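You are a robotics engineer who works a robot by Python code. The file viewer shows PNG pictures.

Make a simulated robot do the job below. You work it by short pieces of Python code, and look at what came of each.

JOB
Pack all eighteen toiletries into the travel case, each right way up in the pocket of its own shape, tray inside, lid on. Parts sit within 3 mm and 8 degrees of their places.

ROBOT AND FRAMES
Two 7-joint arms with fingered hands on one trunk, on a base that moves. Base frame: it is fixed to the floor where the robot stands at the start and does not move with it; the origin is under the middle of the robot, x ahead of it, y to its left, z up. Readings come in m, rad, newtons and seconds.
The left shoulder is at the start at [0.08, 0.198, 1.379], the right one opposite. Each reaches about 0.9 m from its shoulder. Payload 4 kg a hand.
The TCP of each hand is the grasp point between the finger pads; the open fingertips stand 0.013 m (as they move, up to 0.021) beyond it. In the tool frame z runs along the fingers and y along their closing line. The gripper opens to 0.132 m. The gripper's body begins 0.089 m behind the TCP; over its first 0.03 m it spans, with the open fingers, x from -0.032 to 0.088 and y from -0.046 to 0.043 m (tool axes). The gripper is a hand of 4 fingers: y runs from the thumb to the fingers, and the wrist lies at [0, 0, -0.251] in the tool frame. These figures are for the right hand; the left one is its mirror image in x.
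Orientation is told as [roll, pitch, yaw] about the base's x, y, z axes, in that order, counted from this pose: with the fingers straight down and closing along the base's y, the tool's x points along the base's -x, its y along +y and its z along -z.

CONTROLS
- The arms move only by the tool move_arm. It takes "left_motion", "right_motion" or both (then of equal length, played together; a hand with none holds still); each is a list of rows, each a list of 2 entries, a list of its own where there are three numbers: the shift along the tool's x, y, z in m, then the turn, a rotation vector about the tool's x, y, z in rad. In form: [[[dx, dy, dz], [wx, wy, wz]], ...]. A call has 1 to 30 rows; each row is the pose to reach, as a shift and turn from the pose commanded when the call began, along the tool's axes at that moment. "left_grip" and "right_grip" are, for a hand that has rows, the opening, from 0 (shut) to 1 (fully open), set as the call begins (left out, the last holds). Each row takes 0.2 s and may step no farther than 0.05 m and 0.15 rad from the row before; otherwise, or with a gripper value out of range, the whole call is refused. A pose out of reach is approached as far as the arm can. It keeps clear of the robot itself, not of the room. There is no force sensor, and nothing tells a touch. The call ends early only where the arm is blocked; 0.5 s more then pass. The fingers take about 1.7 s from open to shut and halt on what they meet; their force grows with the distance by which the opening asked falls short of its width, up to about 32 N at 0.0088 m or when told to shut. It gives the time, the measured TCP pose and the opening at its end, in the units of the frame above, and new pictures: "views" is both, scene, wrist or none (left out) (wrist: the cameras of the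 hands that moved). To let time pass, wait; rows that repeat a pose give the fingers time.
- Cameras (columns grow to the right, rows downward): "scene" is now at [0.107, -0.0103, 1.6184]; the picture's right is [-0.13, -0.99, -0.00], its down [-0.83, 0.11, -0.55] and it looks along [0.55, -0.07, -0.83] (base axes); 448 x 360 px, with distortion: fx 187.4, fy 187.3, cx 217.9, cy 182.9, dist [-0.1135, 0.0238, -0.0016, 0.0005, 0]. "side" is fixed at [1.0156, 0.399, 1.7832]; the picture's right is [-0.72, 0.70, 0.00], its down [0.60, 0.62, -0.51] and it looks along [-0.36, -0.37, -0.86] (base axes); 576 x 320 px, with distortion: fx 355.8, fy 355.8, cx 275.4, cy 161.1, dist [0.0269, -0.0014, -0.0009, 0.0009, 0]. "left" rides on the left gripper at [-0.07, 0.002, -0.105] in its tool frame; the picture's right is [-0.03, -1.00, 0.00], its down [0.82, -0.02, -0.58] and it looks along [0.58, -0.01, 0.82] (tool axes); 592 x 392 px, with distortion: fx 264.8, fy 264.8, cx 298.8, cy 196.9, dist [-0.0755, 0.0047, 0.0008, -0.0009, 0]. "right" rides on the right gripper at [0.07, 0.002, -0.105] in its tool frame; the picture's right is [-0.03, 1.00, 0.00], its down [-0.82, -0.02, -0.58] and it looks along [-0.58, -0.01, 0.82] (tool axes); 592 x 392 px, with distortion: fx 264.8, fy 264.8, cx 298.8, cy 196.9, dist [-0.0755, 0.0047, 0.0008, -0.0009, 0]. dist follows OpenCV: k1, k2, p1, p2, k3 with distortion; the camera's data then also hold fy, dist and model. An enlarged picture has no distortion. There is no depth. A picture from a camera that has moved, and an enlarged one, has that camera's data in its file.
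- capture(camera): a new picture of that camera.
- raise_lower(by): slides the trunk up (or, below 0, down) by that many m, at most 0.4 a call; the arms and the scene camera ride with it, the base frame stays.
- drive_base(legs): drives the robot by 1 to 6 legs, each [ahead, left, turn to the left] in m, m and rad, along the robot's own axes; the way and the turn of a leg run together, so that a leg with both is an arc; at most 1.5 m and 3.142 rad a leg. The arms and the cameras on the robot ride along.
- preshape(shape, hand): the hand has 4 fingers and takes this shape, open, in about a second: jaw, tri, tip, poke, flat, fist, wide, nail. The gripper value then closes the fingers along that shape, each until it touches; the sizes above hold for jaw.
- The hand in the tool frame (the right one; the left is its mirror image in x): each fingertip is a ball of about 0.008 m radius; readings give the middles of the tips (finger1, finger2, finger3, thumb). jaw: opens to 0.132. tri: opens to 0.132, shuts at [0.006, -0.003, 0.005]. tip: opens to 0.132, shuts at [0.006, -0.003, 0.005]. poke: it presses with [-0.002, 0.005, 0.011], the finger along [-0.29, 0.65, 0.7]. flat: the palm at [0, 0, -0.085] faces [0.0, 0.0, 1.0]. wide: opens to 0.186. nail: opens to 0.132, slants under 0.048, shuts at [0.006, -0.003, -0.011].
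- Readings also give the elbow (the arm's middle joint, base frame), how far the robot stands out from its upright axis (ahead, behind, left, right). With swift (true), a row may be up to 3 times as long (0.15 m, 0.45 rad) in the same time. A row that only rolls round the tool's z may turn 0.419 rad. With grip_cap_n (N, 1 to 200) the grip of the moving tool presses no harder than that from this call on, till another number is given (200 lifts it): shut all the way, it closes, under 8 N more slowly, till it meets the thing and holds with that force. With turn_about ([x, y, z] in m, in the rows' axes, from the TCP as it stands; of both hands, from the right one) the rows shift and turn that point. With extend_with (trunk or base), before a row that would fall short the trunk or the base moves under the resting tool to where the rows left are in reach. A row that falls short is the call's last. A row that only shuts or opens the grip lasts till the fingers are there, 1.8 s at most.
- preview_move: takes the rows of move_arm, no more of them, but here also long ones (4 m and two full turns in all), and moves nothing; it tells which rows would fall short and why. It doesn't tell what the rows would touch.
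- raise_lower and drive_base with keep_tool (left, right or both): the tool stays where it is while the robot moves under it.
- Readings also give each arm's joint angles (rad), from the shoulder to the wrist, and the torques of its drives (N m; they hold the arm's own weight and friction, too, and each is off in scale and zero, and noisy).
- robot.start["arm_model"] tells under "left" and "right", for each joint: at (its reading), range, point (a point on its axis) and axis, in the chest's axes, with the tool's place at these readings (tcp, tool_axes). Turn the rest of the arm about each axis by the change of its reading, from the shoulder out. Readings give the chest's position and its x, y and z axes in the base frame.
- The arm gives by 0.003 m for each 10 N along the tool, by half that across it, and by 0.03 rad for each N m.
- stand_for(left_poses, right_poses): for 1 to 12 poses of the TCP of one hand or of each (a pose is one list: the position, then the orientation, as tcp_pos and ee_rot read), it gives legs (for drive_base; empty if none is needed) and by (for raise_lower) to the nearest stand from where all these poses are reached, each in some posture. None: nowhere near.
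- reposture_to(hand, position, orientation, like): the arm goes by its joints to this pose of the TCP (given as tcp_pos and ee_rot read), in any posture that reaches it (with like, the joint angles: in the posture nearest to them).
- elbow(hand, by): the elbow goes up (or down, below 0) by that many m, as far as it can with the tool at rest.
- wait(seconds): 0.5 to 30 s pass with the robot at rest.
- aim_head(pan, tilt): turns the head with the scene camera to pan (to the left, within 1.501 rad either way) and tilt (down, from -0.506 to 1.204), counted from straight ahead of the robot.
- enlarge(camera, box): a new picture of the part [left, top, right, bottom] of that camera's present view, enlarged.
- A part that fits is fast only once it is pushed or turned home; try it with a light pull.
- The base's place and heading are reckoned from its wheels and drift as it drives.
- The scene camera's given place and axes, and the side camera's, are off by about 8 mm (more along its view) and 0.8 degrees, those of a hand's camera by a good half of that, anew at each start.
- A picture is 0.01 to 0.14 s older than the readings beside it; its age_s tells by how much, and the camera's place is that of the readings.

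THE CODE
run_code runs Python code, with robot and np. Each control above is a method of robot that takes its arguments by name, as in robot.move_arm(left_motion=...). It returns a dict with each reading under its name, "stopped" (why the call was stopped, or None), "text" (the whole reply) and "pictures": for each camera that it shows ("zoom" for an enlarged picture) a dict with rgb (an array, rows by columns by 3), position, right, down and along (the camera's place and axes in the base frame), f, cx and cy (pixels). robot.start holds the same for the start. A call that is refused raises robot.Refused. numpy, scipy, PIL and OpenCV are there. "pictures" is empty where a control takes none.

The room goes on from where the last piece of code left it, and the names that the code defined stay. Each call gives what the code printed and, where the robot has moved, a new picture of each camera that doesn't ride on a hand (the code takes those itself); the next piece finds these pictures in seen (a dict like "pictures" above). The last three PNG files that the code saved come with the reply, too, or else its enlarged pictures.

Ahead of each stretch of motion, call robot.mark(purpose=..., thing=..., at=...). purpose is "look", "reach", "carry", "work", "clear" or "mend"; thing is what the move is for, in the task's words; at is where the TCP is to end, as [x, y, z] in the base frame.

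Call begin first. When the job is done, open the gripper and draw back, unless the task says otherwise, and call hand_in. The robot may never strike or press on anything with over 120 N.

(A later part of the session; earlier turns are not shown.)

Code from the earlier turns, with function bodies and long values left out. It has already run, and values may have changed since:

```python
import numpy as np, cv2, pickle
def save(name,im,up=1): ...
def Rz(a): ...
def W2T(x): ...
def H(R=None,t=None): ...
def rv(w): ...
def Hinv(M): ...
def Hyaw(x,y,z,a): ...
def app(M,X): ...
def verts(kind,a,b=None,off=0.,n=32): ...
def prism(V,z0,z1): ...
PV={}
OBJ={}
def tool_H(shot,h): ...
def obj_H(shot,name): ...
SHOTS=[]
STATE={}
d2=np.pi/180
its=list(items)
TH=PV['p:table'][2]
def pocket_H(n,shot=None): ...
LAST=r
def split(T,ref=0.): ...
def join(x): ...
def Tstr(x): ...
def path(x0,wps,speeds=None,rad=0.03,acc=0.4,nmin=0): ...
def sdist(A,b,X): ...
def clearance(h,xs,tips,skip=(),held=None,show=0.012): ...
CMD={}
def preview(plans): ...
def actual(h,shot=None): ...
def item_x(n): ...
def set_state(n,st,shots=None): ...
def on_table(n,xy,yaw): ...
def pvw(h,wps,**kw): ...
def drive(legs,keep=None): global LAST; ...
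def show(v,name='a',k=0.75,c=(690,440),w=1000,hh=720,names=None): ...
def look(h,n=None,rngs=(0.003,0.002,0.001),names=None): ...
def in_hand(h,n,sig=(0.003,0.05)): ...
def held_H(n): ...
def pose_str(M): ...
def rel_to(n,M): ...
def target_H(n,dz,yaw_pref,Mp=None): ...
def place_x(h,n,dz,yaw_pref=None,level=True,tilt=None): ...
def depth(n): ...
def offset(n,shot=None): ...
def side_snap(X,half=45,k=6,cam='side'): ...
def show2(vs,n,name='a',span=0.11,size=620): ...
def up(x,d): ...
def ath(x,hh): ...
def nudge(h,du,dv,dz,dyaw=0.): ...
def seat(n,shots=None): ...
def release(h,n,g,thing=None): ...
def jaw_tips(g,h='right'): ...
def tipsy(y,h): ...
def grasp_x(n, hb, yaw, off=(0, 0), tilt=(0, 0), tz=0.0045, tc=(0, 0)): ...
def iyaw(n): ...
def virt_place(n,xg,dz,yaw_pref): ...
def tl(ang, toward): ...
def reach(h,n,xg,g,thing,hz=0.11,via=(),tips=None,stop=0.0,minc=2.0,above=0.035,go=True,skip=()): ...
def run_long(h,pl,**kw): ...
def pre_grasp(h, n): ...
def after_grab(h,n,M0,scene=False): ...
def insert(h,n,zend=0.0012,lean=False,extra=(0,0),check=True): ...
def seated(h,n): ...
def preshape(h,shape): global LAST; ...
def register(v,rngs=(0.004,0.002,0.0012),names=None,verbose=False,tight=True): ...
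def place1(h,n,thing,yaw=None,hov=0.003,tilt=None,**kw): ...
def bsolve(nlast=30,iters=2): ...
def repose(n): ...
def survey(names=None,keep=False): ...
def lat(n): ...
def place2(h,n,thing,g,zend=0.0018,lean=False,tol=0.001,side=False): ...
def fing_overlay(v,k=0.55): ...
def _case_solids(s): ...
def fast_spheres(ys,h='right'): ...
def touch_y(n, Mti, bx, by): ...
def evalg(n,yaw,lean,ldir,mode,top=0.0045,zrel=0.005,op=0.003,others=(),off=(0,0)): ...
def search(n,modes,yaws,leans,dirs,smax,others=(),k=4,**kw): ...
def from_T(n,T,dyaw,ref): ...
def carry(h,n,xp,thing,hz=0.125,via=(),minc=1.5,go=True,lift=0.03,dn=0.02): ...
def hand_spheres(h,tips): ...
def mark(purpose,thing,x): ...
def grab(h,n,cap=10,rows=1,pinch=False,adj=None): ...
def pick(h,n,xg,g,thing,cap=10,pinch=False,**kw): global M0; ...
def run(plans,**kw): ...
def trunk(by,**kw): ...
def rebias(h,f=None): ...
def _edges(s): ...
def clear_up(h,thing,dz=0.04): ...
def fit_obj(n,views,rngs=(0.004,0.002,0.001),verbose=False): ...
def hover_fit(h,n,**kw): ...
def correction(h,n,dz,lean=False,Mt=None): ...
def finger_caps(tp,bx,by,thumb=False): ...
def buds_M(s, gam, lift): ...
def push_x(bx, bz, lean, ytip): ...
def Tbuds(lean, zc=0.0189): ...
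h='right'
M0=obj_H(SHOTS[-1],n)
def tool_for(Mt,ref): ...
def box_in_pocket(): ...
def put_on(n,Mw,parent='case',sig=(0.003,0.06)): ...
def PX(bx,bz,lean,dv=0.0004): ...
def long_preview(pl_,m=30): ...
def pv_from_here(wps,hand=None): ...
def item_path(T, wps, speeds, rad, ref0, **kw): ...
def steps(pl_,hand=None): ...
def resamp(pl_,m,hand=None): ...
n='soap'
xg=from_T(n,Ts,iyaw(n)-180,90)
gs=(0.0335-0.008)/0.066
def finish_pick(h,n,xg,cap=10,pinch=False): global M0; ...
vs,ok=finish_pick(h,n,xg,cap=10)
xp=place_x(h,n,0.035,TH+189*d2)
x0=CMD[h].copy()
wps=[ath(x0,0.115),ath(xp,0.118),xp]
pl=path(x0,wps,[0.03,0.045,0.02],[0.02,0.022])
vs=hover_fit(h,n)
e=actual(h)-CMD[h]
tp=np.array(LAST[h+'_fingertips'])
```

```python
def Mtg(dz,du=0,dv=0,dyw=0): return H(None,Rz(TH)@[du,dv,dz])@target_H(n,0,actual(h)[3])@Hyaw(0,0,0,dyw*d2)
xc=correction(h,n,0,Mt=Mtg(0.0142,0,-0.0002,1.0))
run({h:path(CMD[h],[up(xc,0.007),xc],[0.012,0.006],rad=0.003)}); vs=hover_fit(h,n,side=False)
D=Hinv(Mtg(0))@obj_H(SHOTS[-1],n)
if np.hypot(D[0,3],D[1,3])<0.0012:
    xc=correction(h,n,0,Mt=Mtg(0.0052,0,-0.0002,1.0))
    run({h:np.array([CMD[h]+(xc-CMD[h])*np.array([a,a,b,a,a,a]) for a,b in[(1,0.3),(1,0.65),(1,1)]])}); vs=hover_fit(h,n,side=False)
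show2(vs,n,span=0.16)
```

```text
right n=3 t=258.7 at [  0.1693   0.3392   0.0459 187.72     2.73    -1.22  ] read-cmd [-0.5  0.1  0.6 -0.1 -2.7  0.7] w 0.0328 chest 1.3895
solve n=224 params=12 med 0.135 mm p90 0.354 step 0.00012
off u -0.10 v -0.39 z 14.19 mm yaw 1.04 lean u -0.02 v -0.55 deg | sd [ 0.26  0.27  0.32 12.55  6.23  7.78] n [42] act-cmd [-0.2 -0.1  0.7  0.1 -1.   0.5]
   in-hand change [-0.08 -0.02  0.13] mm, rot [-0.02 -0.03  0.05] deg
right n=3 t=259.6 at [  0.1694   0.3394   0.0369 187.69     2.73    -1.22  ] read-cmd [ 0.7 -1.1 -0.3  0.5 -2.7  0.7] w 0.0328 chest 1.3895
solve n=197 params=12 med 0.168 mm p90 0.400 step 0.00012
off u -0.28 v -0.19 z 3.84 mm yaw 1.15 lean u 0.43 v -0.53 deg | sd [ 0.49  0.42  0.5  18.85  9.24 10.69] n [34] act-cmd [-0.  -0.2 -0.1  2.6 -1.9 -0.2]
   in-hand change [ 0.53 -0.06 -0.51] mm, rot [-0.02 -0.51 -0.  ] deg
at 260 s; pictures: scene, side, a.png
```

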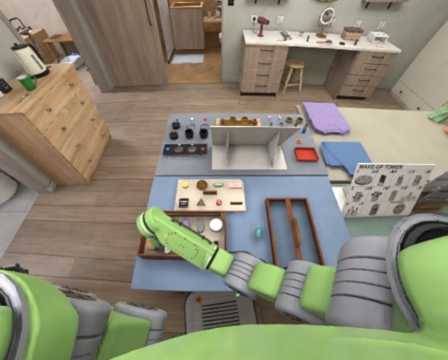

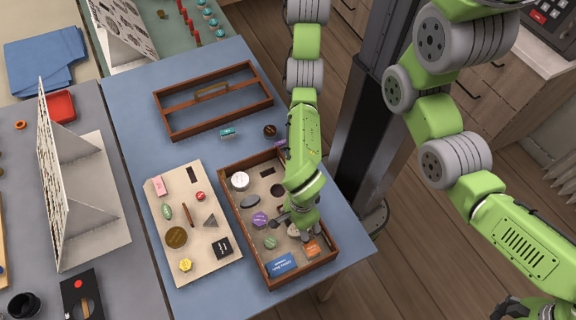

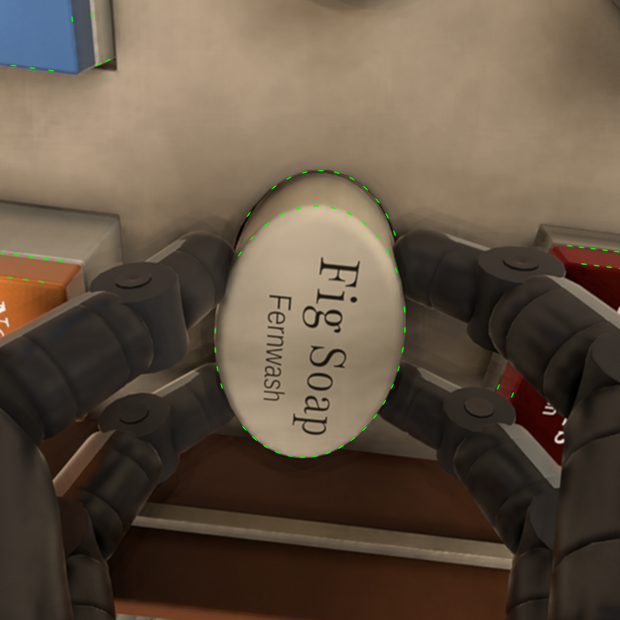

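```python
release(h,n,0.315,'soap'); clear_up(h,'soap',0.045)
vs=seated(h,n); show2(vs,n,span=0.16)
for m in('neroli','plasters'):
    fit_obj(m,vs,(0.002,0.001,0.001)); print(m,offset(m))
n='floss'; print(PV['s:floss'],PV['k:floss'],W2T(item_x(n)[0]),iyaw(n),W2T(pocket_H(n)[:3,3]))
```

```text
right n=1 t=260.8 at [  0.1694   0.3394   0.0369 187.69     2.73    -1.22  ] read-cmd [ 0.7 -1.1  0.2  2.5  0.3  0.2] w 0.0403 chest 1.3896
[[17.9, 28.8, 5.2], [-17.7, 27.9, 5.8], [-18.0, -28.5, 5.2], [19.7, -27.9, 4.8]]
right n=4 t=262.0 at [  0.1694   0.3394   0.0819 187.69     2.73    -1.22  ] read-cmd [ 0.1 -1.   0.5  2.6 -3.  -1.2] w 0.0402 chest 1.3895
nz [-0.4 -0.1 -0.6  3.5 -0.6  1.1] act-cmd [-0.2 -0.8  1.1  1.5  0.6 -1.3]
SEATED? soap off u -0.15 v 0.10 z -0.15 mm yaw 1.00 lean u -0.19 v -0.22 deg [40, 15]
neroli off u -0.37 v -0.01 z 0.09 mm yaw -0.26 lean u -0.04 v -1.02 deg
plasters off u -0.26 v -0.26 z 0.12 mm yaw 0.37 lean u -0.05 v -0.02 deg
[0.0458889  0.01895013 0.03723766 0.00026308] [-0.04361684 -0.13377396  0.04759834  0.02067803] [ 0.22625342 -0.04251568  0.        ] -7.622820009016888 [0.17050104 0.13943577 0.00831906]
at 262 s; pictures: scene, side, a.png
```

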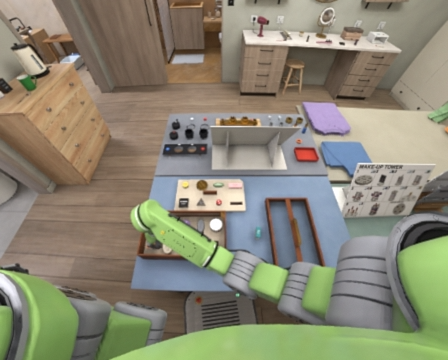

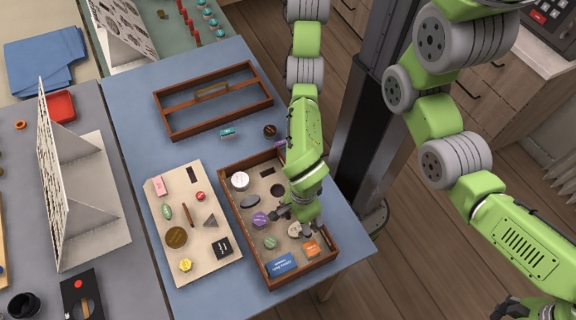

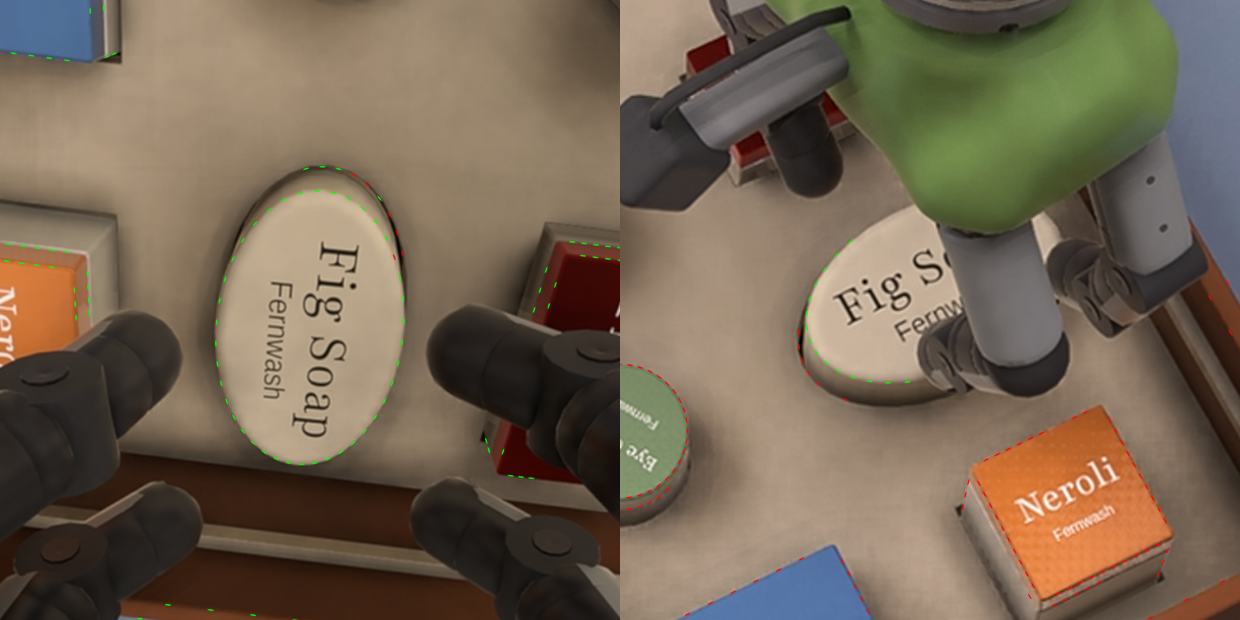

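```python
Mp=pocket_H('floss'); wv=PV['s:floss'][1]
def floss_M(phi,d,dv=0.):
    # top toward +v by phi; low edge d below the rim; centred between the pocket's walls
    R=rv([-phi*d2,0,0]); c,s=np.cos(phi*d2),np.sin(phi*d2)
    ylow=(wv*c-max(d,0)*s/c)/2+dv
    return pocket_H('floss')@H(R,np.array([0,ylow,0.011-d])-R@[0,wv/2,0])
for yaw in(0,180,-8,8):
  for lean in(0,5,8,11,14):
    e=evalg(n,yaw,lean,90,'4',top=0.0045,zrel=0.006,op=0.002); s='yaw %d lean %d slope %.0f ys %s'%(yaw,lean,e['slope'],e['ys'])
    for phi in(6,9,12):
        x=split(floss_M(phi,0.0045)@e['T'],TH+yaw*d2); y=e['ys'].max()/1000
        c0=clearance(h,[x],tipsy(y-0.0015,h),skip=('floss',),show=0.02); c1=clearance(h,[x],tipsy(y+0.002,h),skip=('floss',),show=0.02)
        k=min(c1,key=lambda k:c1[k][0]); s+=' | phi %d: %.1f / %.1f %s'%(phi,min(w[0] for w in c0.values()),c1[k][0],k[5:])
    print(s)
```

```text
yaw 0 lean 0 slope 0 ys [17. 17. 17. 17.] | phi 6: -1.6 / -4.5 case2 | phi 9: 1.4 / -1.2 case2 | phi 12: 4.7 / 2.4 case2
yaw 0 lean 5 slope -9 ys [17.5 17.5 17.5 17.5] | phi 6: 0.2 / -2.4 case2 | phi 9: 3.5 / 1.2 case2 | phi 12: 6.9 / 4.3 case2
yaw 0 lean 8 slope -14 ys [17.5 17.5 17.5 17.5] | phi 6: 1.7 / -0.7 case2 | phi 9: 5.1 / 2.7 case2 | phi 12: 8.4 / 5.6 case2
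yaw 0 lean 11 slope -19 ys [17.5 17.5 17.5 17.5] | phi 6: 3.3 / 1.0 case2 | phi 9: 6.7 / 4.0 case2 | phi 12: 9.6 / 6.9 case2
yaw 0 lean 14 slope -24 ys [18. 18. 18. 18.] | phi 6: 4.6 / 2.1 case2 | phi 9: 7.7 / 5.0 case2 | phi 12: 10.0 / 8.0 case2
yaw 180 lean 0 slope 0 ys [17. 17. 17. 17.] | phi 6: -1.6 / -4.5 case2 | phi 9: 1.4 / -1.2 case2 | phi 12: 4.7 / 2.4 case2
yaw 180 lean 5 slope 9 ys [17.5 17.5 17.5 17.5] | phi 6: 0.2 / -2.4 case2 | phi 9: 3.5 / 1.2 case2 | phi 12: 6.9 / 4.3 case2
yaw 180 lean 8 slope 14 ys [17.5 17.5 17.5 17.5] | phi 6: 1.7 / -0.7 case2 | phi 9: 5.1 / 2.7 case2 | phi 12: 8.4 / 5.6 case2
yaw 180 lean 11 slope 19 ys [17.5 17.5 17.5 17.5] | phi 6: 3.3 / 1.0 case2 | phi 9: 6.7 / 4.0 case2 | phi 12: 9.6 / 6.9 case2
yaw 180 lean 14 slope 24 ys [18. 18. 18. 18.] | phi 6: 4.6 / 2.1 case2 | phi 9: 7.7 / 5.0 case2 | phi 12: 10.0 / 8.0 case2
yaw -8 lean 0 slope 0 ys [15. 20. 15. 20.] | phi 6: -6.2 / -7.9 case2 | phi 9: -2.8 / -4.5 case2 | phi 12: 0.9 / -1.7 case2
yaw -8 lean 5 slope -9 ys [15. 20. 15. 20.] | phi 6: -3.6 / -5.4 case2 | phi 9: 0.0 / -2.6 case2 | phi 12: 3.1 / 0.3 case2
yaw -8 lean 8 slope -14 ys [15. 20. 15. 20.] | phi 6: -1.9 / -4.2 case2 | phi 9: 1.5 / -1.3 case2 | phi 12: 4.4 / 1.8 case2
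yaw -8 lean 11 slope -19 ys [15.  20.5 15.  20.5] | phi 6: -0.5 / -3.2 case2 | phi 9: 2.4 / -0.3 case2 | phi 12: 5.3 / 2.9 case2
yaw -8 lean 14 slope -23 ys [15.5 20.5 15.5 20.5] | phi 6: 0.9 / -1.8 case2 | phi 9: 3.8 / 1.3 case2 | phi 12: 6.8 / 4.6 case2
yaw 8 lean 0 slope 0 ys [20. 15. 20. 15.] | phi 6: -1.6 / -3.9 case2 | phi 9: 1.9 / -0.6 case2 | phi 12: 5.2 / 3.0 case2
yaw 8 lean 5 slope -9 ys [20. 15. 20. 15.] | phi 6: 1.1 / -1.4 case2 | phi 9: 4.3 / 2.1 case2 | phi 12: 7.7 / 5.1 case2
yaw 8 lean 8 slope -14 ys [20. 15. 20. 15.] | phi 6: 2.6 / 0.3 case2 | phi 9: 5.9 / 3.5 case2 | phi 12: 9.1 / 6.4 case2
yaw 8 lean 11 slope -19 ys [20.5 15.  20.5 15. ] | phi 6: 3.8 / 1.6 case2 | phi 9: 7.1 / 4.4 case2 | phi 12: 9.8 / 7.4 case2
yaw 8 lean 14 slope -23 ys [20.5 15.5 20.5 15.5] | phi 6: 5.5 / 2.9 case2 | phi 9: 8.4 / 5.8 case2 | phi 12: 7.9 / 6.4 case7
at 262 s; pictures: none, as the robot has not moved
```

```python
ef=evalg(n,180,9.5,90,'4',top=0.0048,zrel=0.006,op=0.002); Tf=ef['T']; print(ef['zs'],ef['ys'],ef['slope'])
xg=from_T(n,Tf,iyaw(n),172); print(Tstr(xg)); gf=(0.0235-0.008)/0.066
rebias(h,0.35)
pl=reach(h,n,xg,gf,'floss',hz=0.115,go=False)
xp=split(floss_M(8.5,0.0045)@Tf,TH+180*d2); print(Tstr(xp))
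xa=ath(xg,0.125); xb=ath(xp,0.13)
pl2=path(xg,[xa,xb,xp],[0.03,0.04,0.02],0.02)
print(long_preview(np.vstack([pl,pl2])).split('\n')[0])
```

```text
[32.4 32.4 26.7 26.7] [17.5 17.5 17.5 17.5] 16.9
[  0.2264  -0.0417   0.0345 172.38    -8.55     4.14  ]
rebias [ 0.1 -0.5  0.5  0.3 -0.3  0.4] rms 0.38
rows 15 {'hand:floss': (5.7, 12)}
every row is in reach
[  0.1705   0.145    0.0502 180.09   -17.11     5.6   ]
every row is in reach
at 262 s; pictures: scene, side
```

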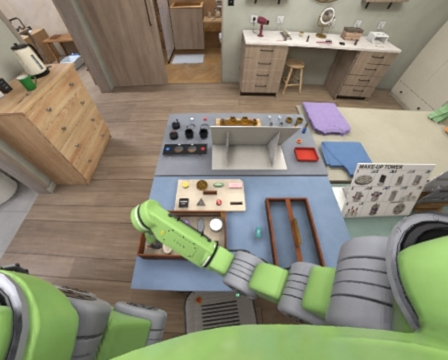

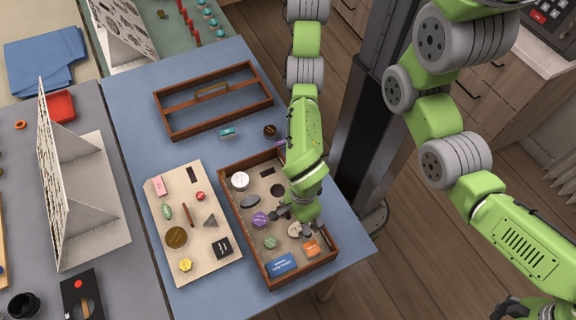

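```python
def finish_pick2(h,n,fxg,cap=10,pinch=False,tol=0.0008):
    global M0
    v,ok=pre_grasp(h,n); vs=[v]; xg=fxg()
    e=(actual(h)-xg); print('grasp error',(e*1000).round(1))
    if ok and np.abs(e[:3]).max()<0.004:
        M0=obj_H(SHOTS[-1],n); adj=None
        if abs(e[2])>0.0009 or np.abs(e[:2]).max()>tol: adj=-np.r_[e[:3]*0.9,0,0,0]
        grab(h,n,cap=cap,rows=13 if pinch else (1 if adj is None else 8),pinch=pinch,adj=adj); vs=after_grab(h,n,M0)
        t_=np.array(LAST[h+'_fingertips']); Mi=Hinv(held_H(n)); A,b=prism(verts(OBJ[n].kind,*PV['s:'+n][:2],n=48),0,PV['s:'+n][2]); Pl=app(Mi,t_)
        print('pad press',((0.008-sdist(A,b,Pl))*1000).round(1),'ball heights',(Pl[:,2]*1000).round(1))
    else: ok=False
    return vs,ok
mark('reach','dental floss',xg); run({h:pl},grip={h:gf})
vs,ok=finish_pick2(h,n,lambda:from_T(n,Tf,iyaw(n),172)); print(ok); show2(vs,n)
if ok: print(pose_str(held_H(n)), pose_str(Tf@held_H(n)))
```

```text
right n=15 t=265.4 at [  0.2264  -0.0417   0.0345 172.38    -8.55     4.14  ] read-cmd [-0.1  0.6  1.5  0.5  2.   0. ] w 0.0302 chest 1.3897
nz [ 0.3 -0.1  1.1 -0.9 -3.2 -1.5] act-cmd [0.1 0.4 0.4 1.8 2.7 3.3] item in tool [ 0.2 -4.5 34.6]
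item edges fit 63 of 64
grasp error [0.1 0.4 0.4 1.8 2.4 2.7]
right n=1 t=266.8 at [  0.2264  -0.0417   0.0345 172.38    -8.55     4.14  ] read-cmd [-0.5  0.6  1.5  2.5  1.9 -0.3] w 0.0159 chest 1.3897
[[18.0, 15.8, 5.1], [-18.0, 15.2, 4.7], [-17.2, -15.4, 5.1], [19.4, -15.3, 4.9]]
nz [-1.3 -0.4 -0.4  4.8 -0.4  0.1] act-cmd [-1.5  1.6  1.8  2.4  6.4 -2. ]
moved by [-1.78  0.25  2.19] mm, rot [-1.8   0.54 -0.97] deg [0.2 0.3 0.3 8.7 3.9 7.4] n [61, 4]
pad press [1.8 1.8 2.9 2.3] ball heights [31.2 31.3 27.  27.5]
True
[ 0.27 -4.04 33.9 ] mm, rot [-172.67   -1.6    -0.83] deg [ 0.27 -0.78  0.38] mm, rot [-2.18  0.46 -1.1 ] deg
at 267 s; pictures: scene, side, a.png
```

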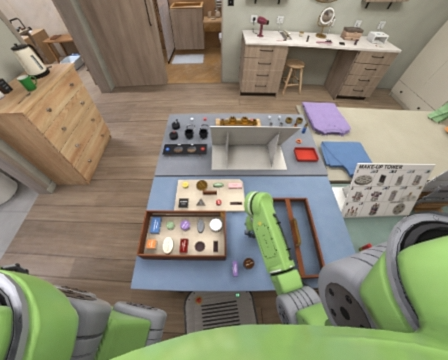

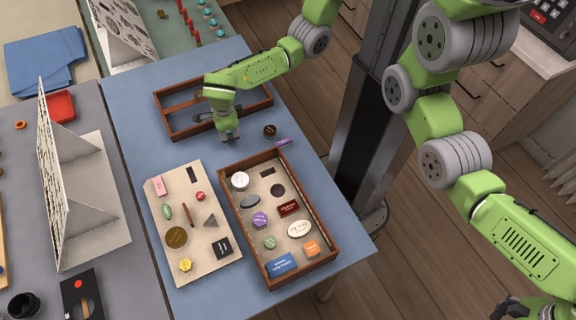

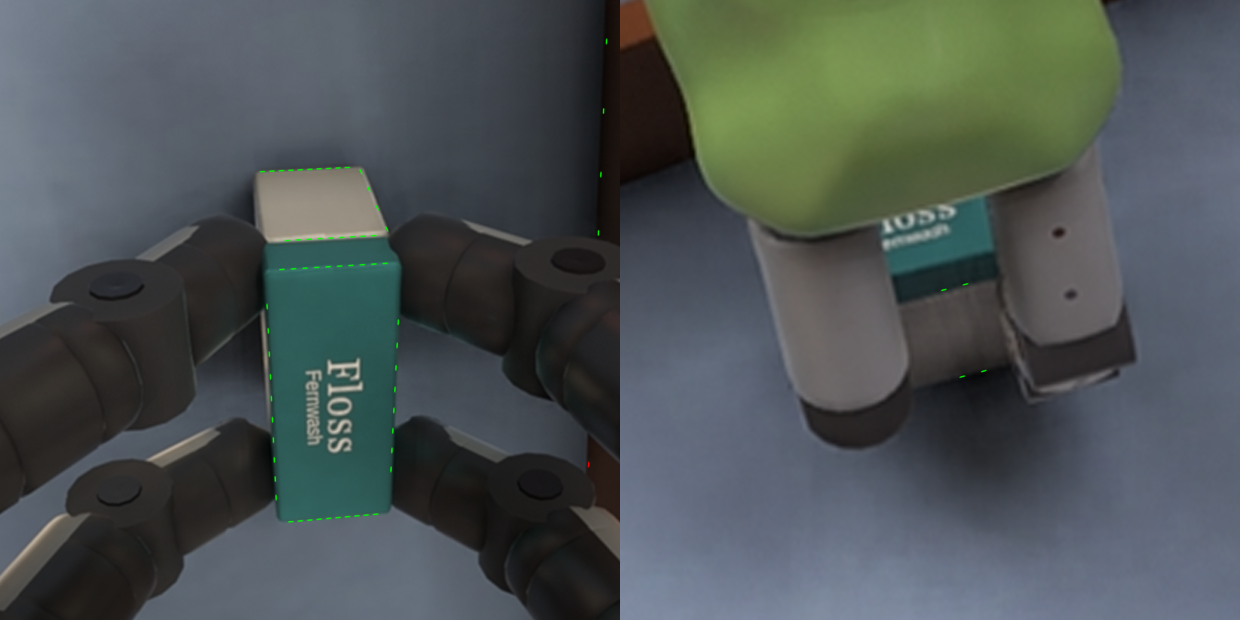

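```python
xp=split(floss_M(9,-0.015)@Hinv(held_H(n)),TH+180*d2); print(Tstr(xp))
x0=CMD[h].copy(); wps=[ath(x0,0.122),ath(xp,0.13),xp]; wps[1][:2]+=(Rz(TH)@[0,0.003,0])[:2]
pl=path(x0,wps,[0.03,0.04,0.018],[0.02,0.02]); print(len(pl),clearance(h,pl,np.array(LAST[h+'_fingertips']),held=n,show=0.016))
mark('carry','dental floss',up(xp,-0.02)); run({h:pl}); vs=hover_fit(h,n); print(pose_str(Tf@held_H(n)),LAST['right_fingertips']); show2(vs,n,span=0.16)
```

```text
[  0.1699   0.1451   0.0695 181.2    -15.69     4.48  ]
12 {'hand:case2': (10.7, 11), 'held:table': (9.1, 0), 'held:case7': (15.3, 11)}
right n=12 t=269.6 at [  0.1699   0.1451   0.0695 181.2    -15.69     4.48  ] read-cmd [-0.1  0.9  0.5 -1.3 -4.8  2.1] w 0.0159 chest 1.3890
solve n=480 params=12 med 0.137 mm p90 0.464 step 0.00022
off u 0.68 v -0.19 z 27.94 mm yaw -0.17 lean u 0.05 v 10.65 deg | sd [0.21 0.34 0.31 9.62 3.92 7.09] n [63, 0] act-cmd [ 0.6  0.6 -0.1 -3.3 -4.5  2.5]
   in-hand change [ 0.31 -0.82  0.41] mm, rot [-1.42  0.03  0.03] deg
[ 0.57 -1.59  0.82] mm, rot [-3.61  0.5  -1.07] deg [[0.018, 0.0158, 0.0051], [-0.018, 0.0152, 0.0047], [-0.0172, -0.0154, 0.0051], [0.0194, -0.0153, 0.0049]]
at 270 s; pictures: scene, side, a.png
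```

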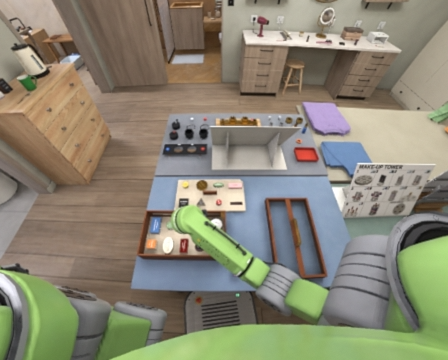

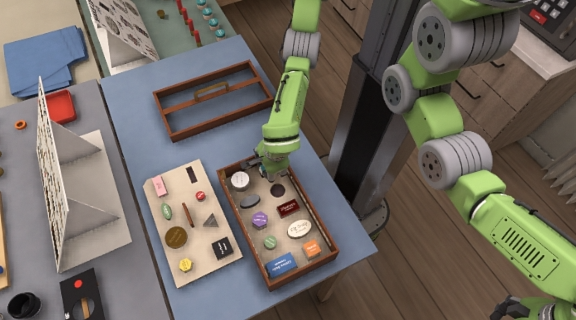

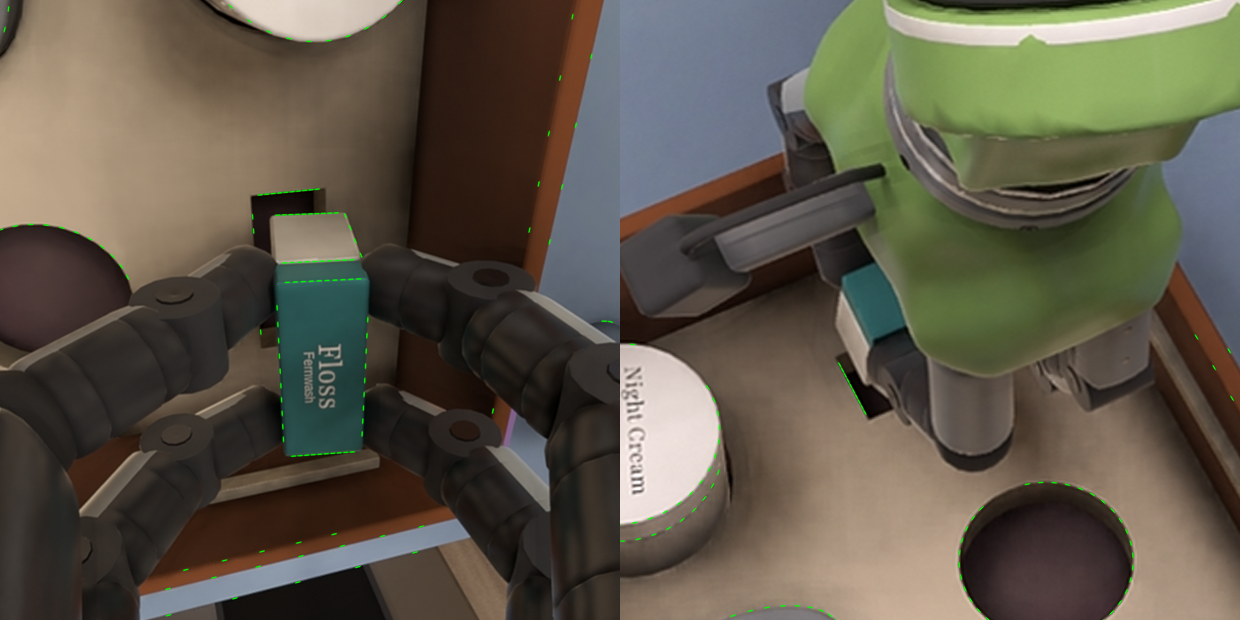

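```python
e=actual(h)-CMD[h]; tp=np.array(LAST[h+'_fingertips'])
for phi in(8.5,9.5,10.5):
    for d in(0.003,0.004,0.005):
        x=split(floss_M(phi,d)@Hinv(held_H(n)),TH+180*d2)
        print(phi,d,Tstr(x),{k[5:]:w[0] for k,w in clearance(h,[x],tp,show=0.012).items()},'open 19',{k[5:]:w[0] for k,w in clearance(h,[x],tipsy(0.019,h),skip=('floss',),show=0.012).items()})
show(vs[0],k=0.9,c=(800,440),w=1000,hh=720)
```

```text
8.5 0.003 [  0.1696   0.1445   0.051  181.16   -13.87     3.86  ] {'case2': 3.0} open 19 {'case2': 0.4}
8.5 0.004 [  0.1696   0.1444   0.05   181.16   -13.87     3.86  ] {'case2': 2.8} open 19 {'case2': 0.1}
8.5 0.005 [  0.1696   0.1443   0.049  181.16   -13.87     3.86  ] {'case2': 2.7} open 19 {'case2': -0.1}
9.5 0.003 [  0.1696   0.145    0.0511 181.17   -14.82     4.17  ] {'case2': 4.0} open 19 {'case2': 1.6}
9.5 0.004 [  0.1696   0.1449   0.0501 181.17   -14.82     4.17  ] {'case2': 3.8} open 19 {'case2': 1.2}
9.5 0.005 [  0.1696   0.1449   0.0491 181.17   -14.82     4.17  ] {'case2': 3.7} open 19 {'case2': 1.0, 'case7': 11.8}
10.5 0.003 [  0.1696   0.1456   0.0512 181.18   -15.77     4.48  ] {'case2': 5.1} open 19 {'case2': 2.7}
10.5 0.004 [  0.1696   0.1455   0.0502 181.18   -15.77     4.48  ] {'case2': 4.9} open 19 {'case2': 2.4}
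10.5 0.005 [  0.1696   0.1454   0.0492 181.18   -15.77     4.48  ] {'case2': 4.7} open 19 {'case2': 2.1, 'case7': 11.6}
at 270 s; pictures: a.png
```

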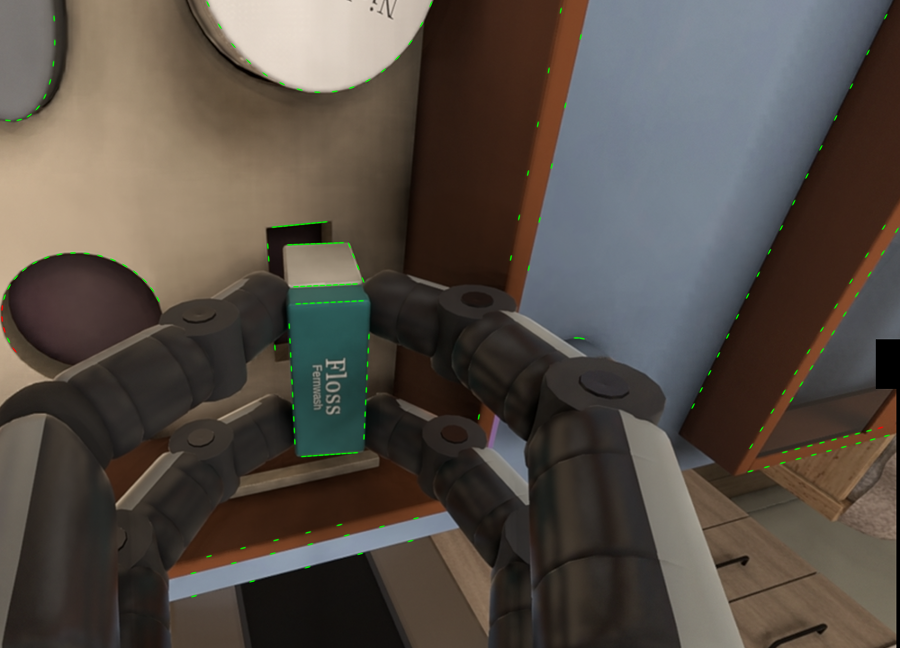

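```python
def floss_rel():
    D=Hinv(pocket_H('floss'))@obj_H(SHOTS[-1],'floss'); a,b=PV['s:floss'][:2]/2
    C=app(D,np.array([[a,b,0],[a,-b,0],[-a,b,0],[-a,-b,0]])); print(pose_str(D),' bottom corners',(C*1000).round(1).tolist()); return D,C
Mh=H(None,[0,0,0.0068])@floss_M(9.6,0.0042)
xc=correction(h,n,0,Mt=Mh); print(((xc-CMD[h])*1000).round(1))
run({h:path(CMD[h],[up(xc,0.006),xc],[0.009,0.005],rad=0.003)}); vs=hover_fit(h,n,side=False); D,C=floss_rel()
print('pocket half',PV['k:floss'][2:]*500, clearance(h,[actual(h)],tp,show=0.012)); show(vs[0],k=0.9,c=(800,440),w=1000,hh=720)
```

```text
[ -0.3   0.4 -12.8   2.7  -0.    0. ]
right n=3 t=270.5 at [  0.1695   0.1453   0.0567 181.36   -15.69     4.48  ] read-cmd [ 0.1 -0.2 -0.1 -4.  -4.8  2.1] w 0.0159 chest 1.3890
solve n=219 params=12 med 0.136 mm p90 0.579 step 0.00010
off u -0.06 v -0.73 z 15.81 mm yaw 0.35 lean u -0.03 v 11.40 deg | sd [0.21 0.32 0.31 8.91 3.92 6.62] n [64] act-cmd [ 0.1  0.3  0.4 -4.6 -4.6  1.5]
   in-hand change [ 0.05 -0.41  0.09] mm, rot [-0.78 -0.03  0.44] deg
[-0.06 -0.73 15.81] mm, rot [-11.48   0.02   0.35] deg  bottom corners [[22.8, 8.7, 13.9], [22.9, -9.9, 17.7], [-23.1, 8.4, 14.0], [-22.9, -10.2, 17.7]]
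pocket half [23.79917248 10.33901727] {'hand:case2': (6.1, 0)}
at 271 s; pictures: scene, side, a.png
```

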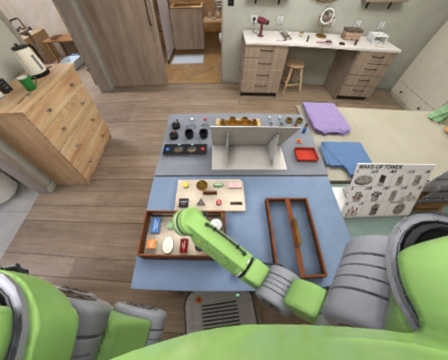

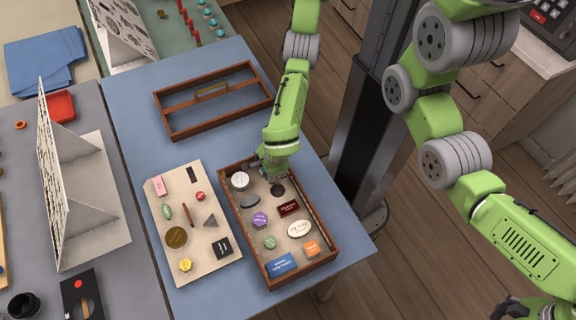

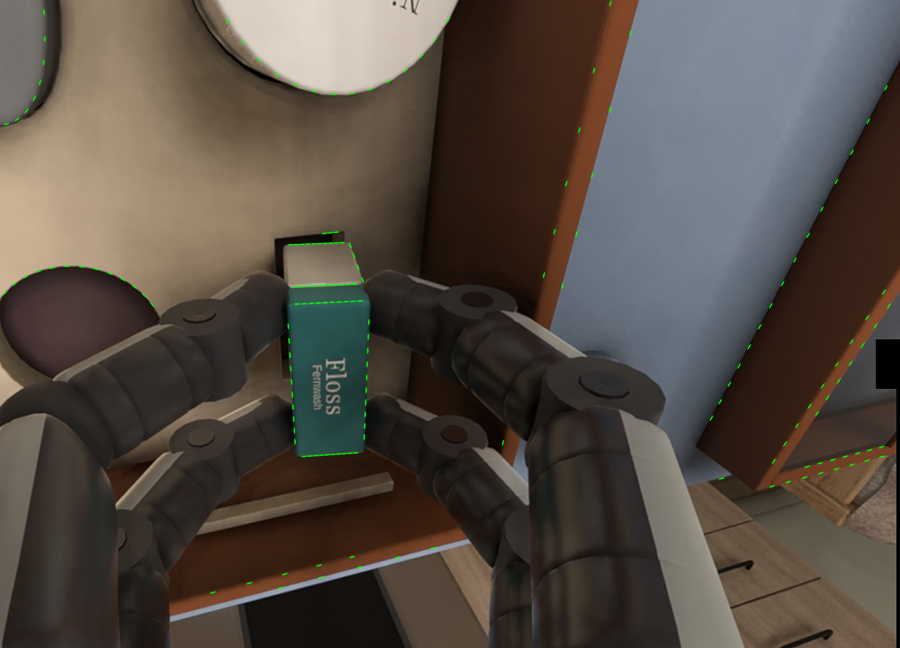

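```python
xc=correction(h,n,0,lean=True,Mt=floss_M(10.4,0.0048,dv=0.0003)); print(((xc-CMD[h])*1000).round(1))
e=actual(h)-CMD[h]; print(clearance(h,[xc+e],tp,show=0.012),clearance(h,[xc+e],tipsy(0.019,h),skip=('floss',),show=0.012))
run({h:np.array([CMD[h]+(xc-CMD[h])*np.array([a,a,b,a,a,a]) for a,b in[(1,0.25),(1,0.62),(1,1)]])}); vs=hover_fit(h,n,side=False); D,C=floss_rel()
print(clearance(h,[actual(h)],tp,show=0.012),clearance(h,[actual(h)],tipsy(0.019,h),skip=('floss',),show=0.012)); show(vs[0],k=0.9,c=(800,440),w=1000,hh=720)
```

```text
[ 0.1 -0.  -7.8 -6.3 18.1 -5.1]
{'hand:case2': (4.7, 0)} {'hand:case2': (2.0, 0), 'hand:case7': (11.9, 0)}
right n=3 t=271.5 at [  0.1696   0.1453   0.0489 181.     -14.66     4.19  ] read-cmd [-0.6 -1.  -0.   0.5  0.5  1.6] w 0.0159 chest 1.3890
solve n=181 params=12 med 0.157 mm p90 0.554 step 0.00011
off u -0.64 v -0.31 z 7.26 mm yaw 0.14 lean u 0.53 v 10.28 deg | sd [0.61 0.37 0.55 9.92 9.08 7.56] n [52] act-cmd [0.1 0.3 0.2 1.5 0.4 1.9]
   in-hand change [-0.53 -0.22 -0.46] mm, rot [-0.2   0.4  -0.12] deg
[-0.64 -0.31  7.26] mm, rot [-10.34   0.57   0.19] deg  bottom corners [[22.3, 9.1, 5.3], [22.3, -9.6, 8.7], [-23.6, 9.0, 5.8], [-23.5, -9.7, 9.2]]
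{'hand:case2': (4.4, 0)} {'hand:case2': (1.7, 0), 'hand:case7': (11.9, 0)}
at 272 s; pictures: scene, side, a.png
```

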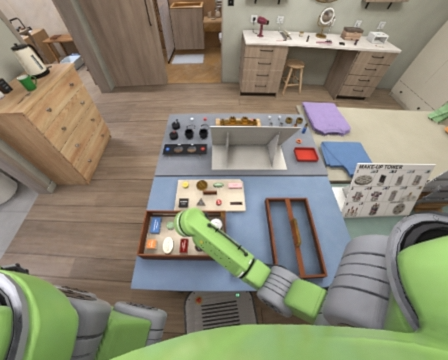

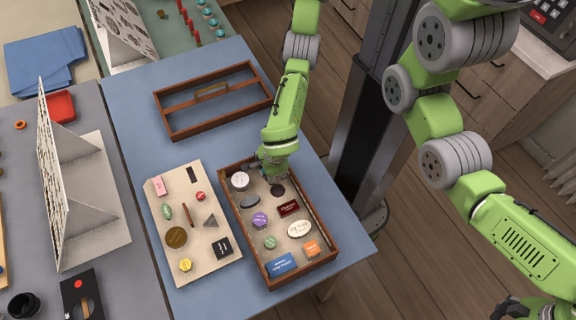

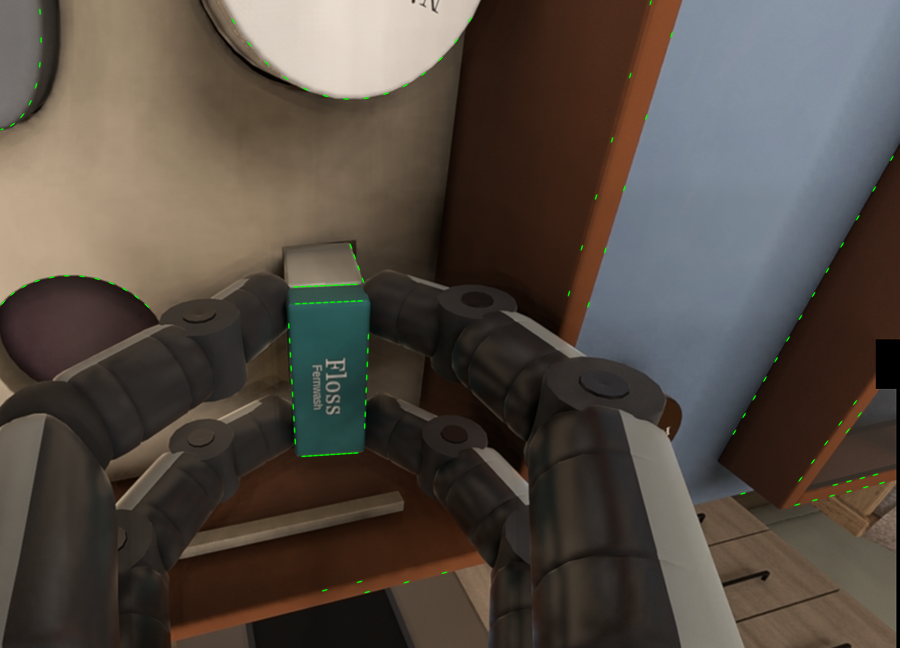

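```python
mark('clear','dental floss',up(CMD[h],0.05))
r=run({h:[CMD[h]]},grip={h:0.167}); print((np.array(r['right_fingertips'])*1000).round(1).tolist())
v=look(h,names=['case','tray','lid']+[m for m in its if STATE[m][0]=='on' and m!=n]); vs=[v]
for phi in(0,5,9):
    put_on(n,floss_M(phi,0.011)); fit_obj(n,vs,(0.003,0.0015,0.001)); print(phi,len(v['obs'][n]['idx'])); floss_rel()
put_on(n,floss_M(5,0.011)); fit_obj(n,vs,(0.003,0.0015,0.001))
show(vs[0],k=0.9,c=(800,440),w=1000,hh=720)
```

```text
right n=1 t=272.8 at [  0.1696   0.1453   0.0489 181.     -14.66     4.19  ] read-cmd [-0.6 -0.9  0.2  1.3  0.2  0.4] w 0.0205 chest 1.3890
[[18.5, 18.8, 4.8], [-18.0, 18.1, 5.0], [-17.7, -19.0, 5.1], [19.0, -19.5, 4.9]]
nz [ 0.2 -1.4 -0.6  0.2 -1.2 -0.2] act-cmd [0.  0.5 0.4 1.4 0.7 1.5]
0 31
[-1.15 -1.09  0.38] mm, rot [-7.69 -0.99  0.15] deg  bottom corners [[21.8, 8.4, -0.5], [21.8, -10.4, 2.0], [-24.1, 8.2, -1.3], [-24.1, -10.6, 1.3]]
5 51
[-0.78 -0.83  1.47] mm, rot [-8.42  0.77 -0.01] deg  bottom corners [[22.2, 8.5, -0.2], [22.2, -10.2, 2.6], [-23.7, 8.6, 0.4], [-23.7, -10.2, 3.2]]
9 51
[-0.89 -1.03  1.41] mm, rot [-8.71  0.86  0.07] deg  bottom corners [[22.0, 8.3, -0.4], [22.1, -10.4, 2.5], [-23.9, 8.3, 0.3], [-23.8, -10.4, 3.2]]
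at 273 s; pictures: scene, side, a.png
```

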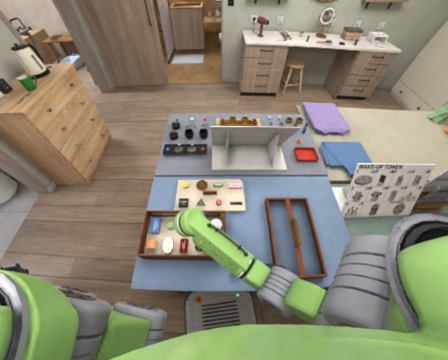

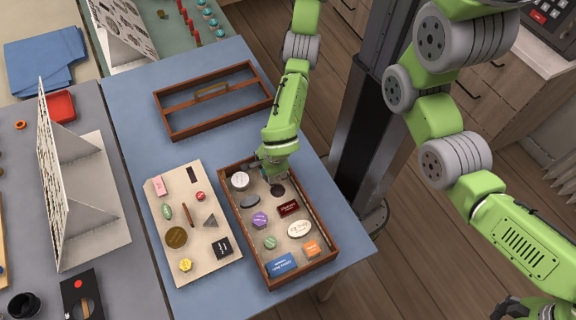

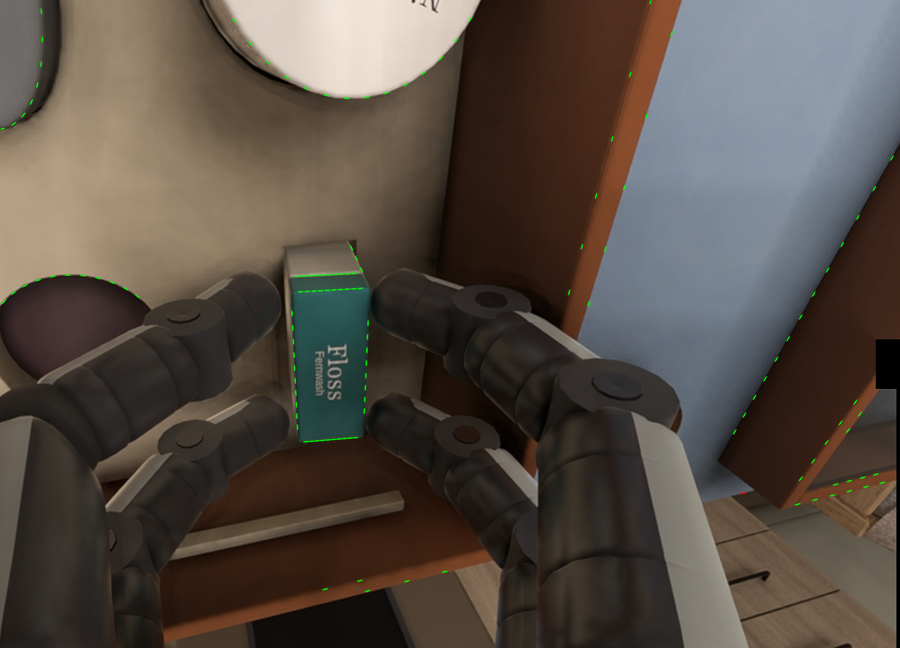

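```python
tp=np.array(LAST[h+'_fingertips']); Mi=Hinv(obj_H(SHOTS[-1],n))@tool_H(SHOTS[-1],h); Pl=app(Mi,tp)
A,b=prism(verts('rect',*PV['s:floss'][:2],n=48),0,PV['s:floss'][2]); print((Pl*1000).round(1),((sdist(A,b,Pl)-0.008)*1000).round(1))
z=robot.enlarge(camera='right',box=[270,150,400,290])['pictures']['zoom']['rgb']
save('a',np.clip(z.astype(float)*1.5,0,255).astype(np.uint8),2)
```

```text
[[ 18.1 -17.6  38. ]
 [-18.4 -17.6  37. ]
 [-18.6  19.3  32.5]
 [ 18.   20.4  33.3]] [0.2 0.1 1.8 2.9]
at 273 s; pictures: a.png
```

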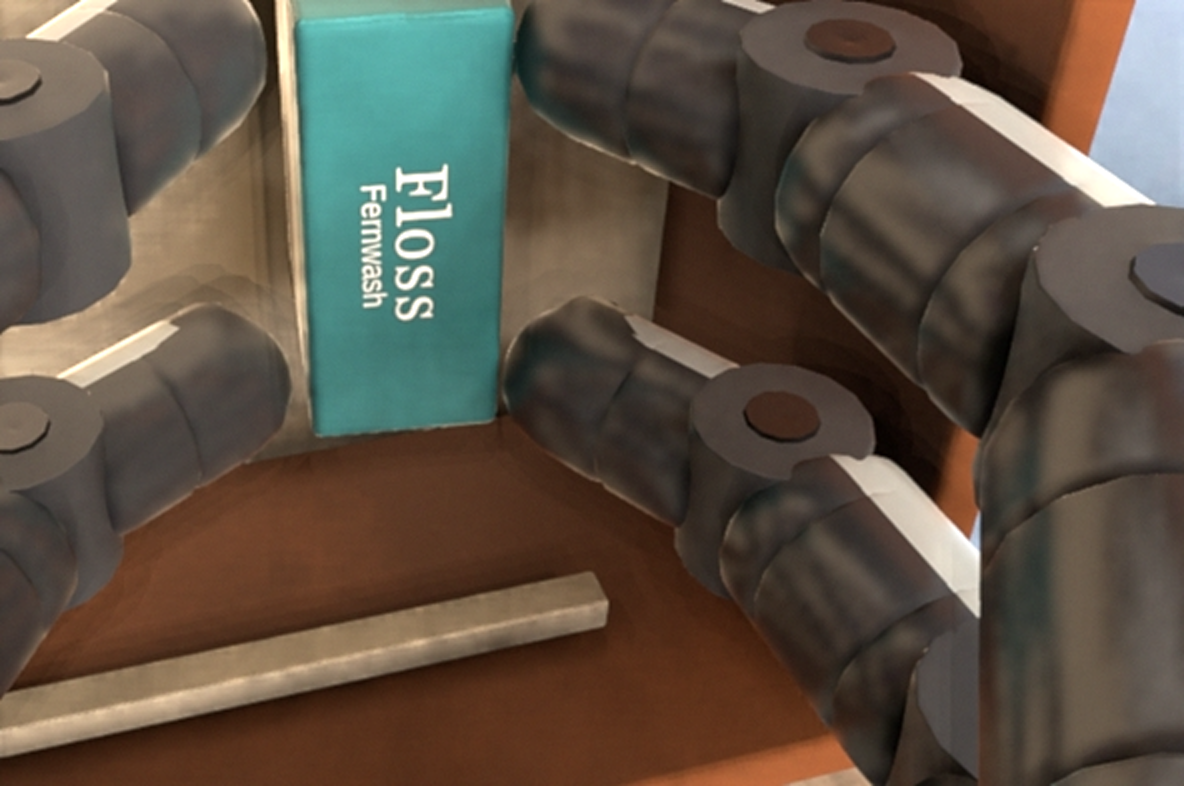

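```python
e=actual(h)-CMD[h]; T0=join(CMD[h]); piv=app(T0,np.array([0,-0.019,0.005])); ux=Rz(TH)@[1,0,0]; vy=Rz(TH)@[0,1,0]
def roll(a,dv,dz): return split(H(None,piv+vy*dv/1000+[0,0,dz/1000])@H(rv(-ux*a*d2))@H(None,-piv)@T0,CMD[h][3])
seq=[(3.5,-1.2,0.3),(7,-3.2,0.8),(8.5,-5.0,1.5),(8.5,-5.2,6),(6.5,-4,20),(3.5,-2,38),(2,-1,48)]
pl=np.array([roll(*s) for s in seq])
for x in pl: print(Tstr(x),{k[5:]:w[0] for k,w in clearance(h,[x+e],tp,skip=('floss',),show=0.012).items()})
pv_=preview({h:pl}); print(pv_.split('\n')[0])
if 'every row' in pv_:
    run({h:pl}); put_on(n,pocket_H(n)); vs=seated(h,n); show2(vs,n,span=0.14)
```

```text
[  0.1696   0.1447   0.0502 181.02   -17.98     5.28  ] {'case2': 4.1}
[  0.1696   0.1434   0.0517 181.03   -21.31     6.37  ] {'case2': 4.3}
[  0.1696   0.142    0.0528 181.04   -22.73     6.84  ] {'case2': 3.7}
[  0.1696   0.1418   0.0573 181.04   -22.73     6.84  ] {'case2': 5.2}
[  0.1696   0.1425   0.0708 181.03   -20.83     6.22  ] {'case2': 10.1}
[  0.1696   0.1439   0.0879 181.02   -17.98     5.28  ] {}
[  0.1696   0.1447   0.0975 181.01   -16.56     4.82  ] {}
every row is in reach
right n=7 t=274.9 at [  0.1696   0.1447   0.0975 181.01   -16.56     4.82  ] read-cmd [ 1.9  0.1  0.6  3.7 -3.9  4.4] w 0.0211 chest 1.3890
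nz [-1.  -0.1  0.3  0.8 -0.8  1.3] act-cmd [ 0.9  0.4  0.2  2.3 -2.9  5. ]
SEATED? floss off u -0.83 v -1.10 z -0.19 mm yaw 0.18 lean u 0.66 v 1.02 deg [47, 13]
at 275 s; pictures: scene, side, a.png
```

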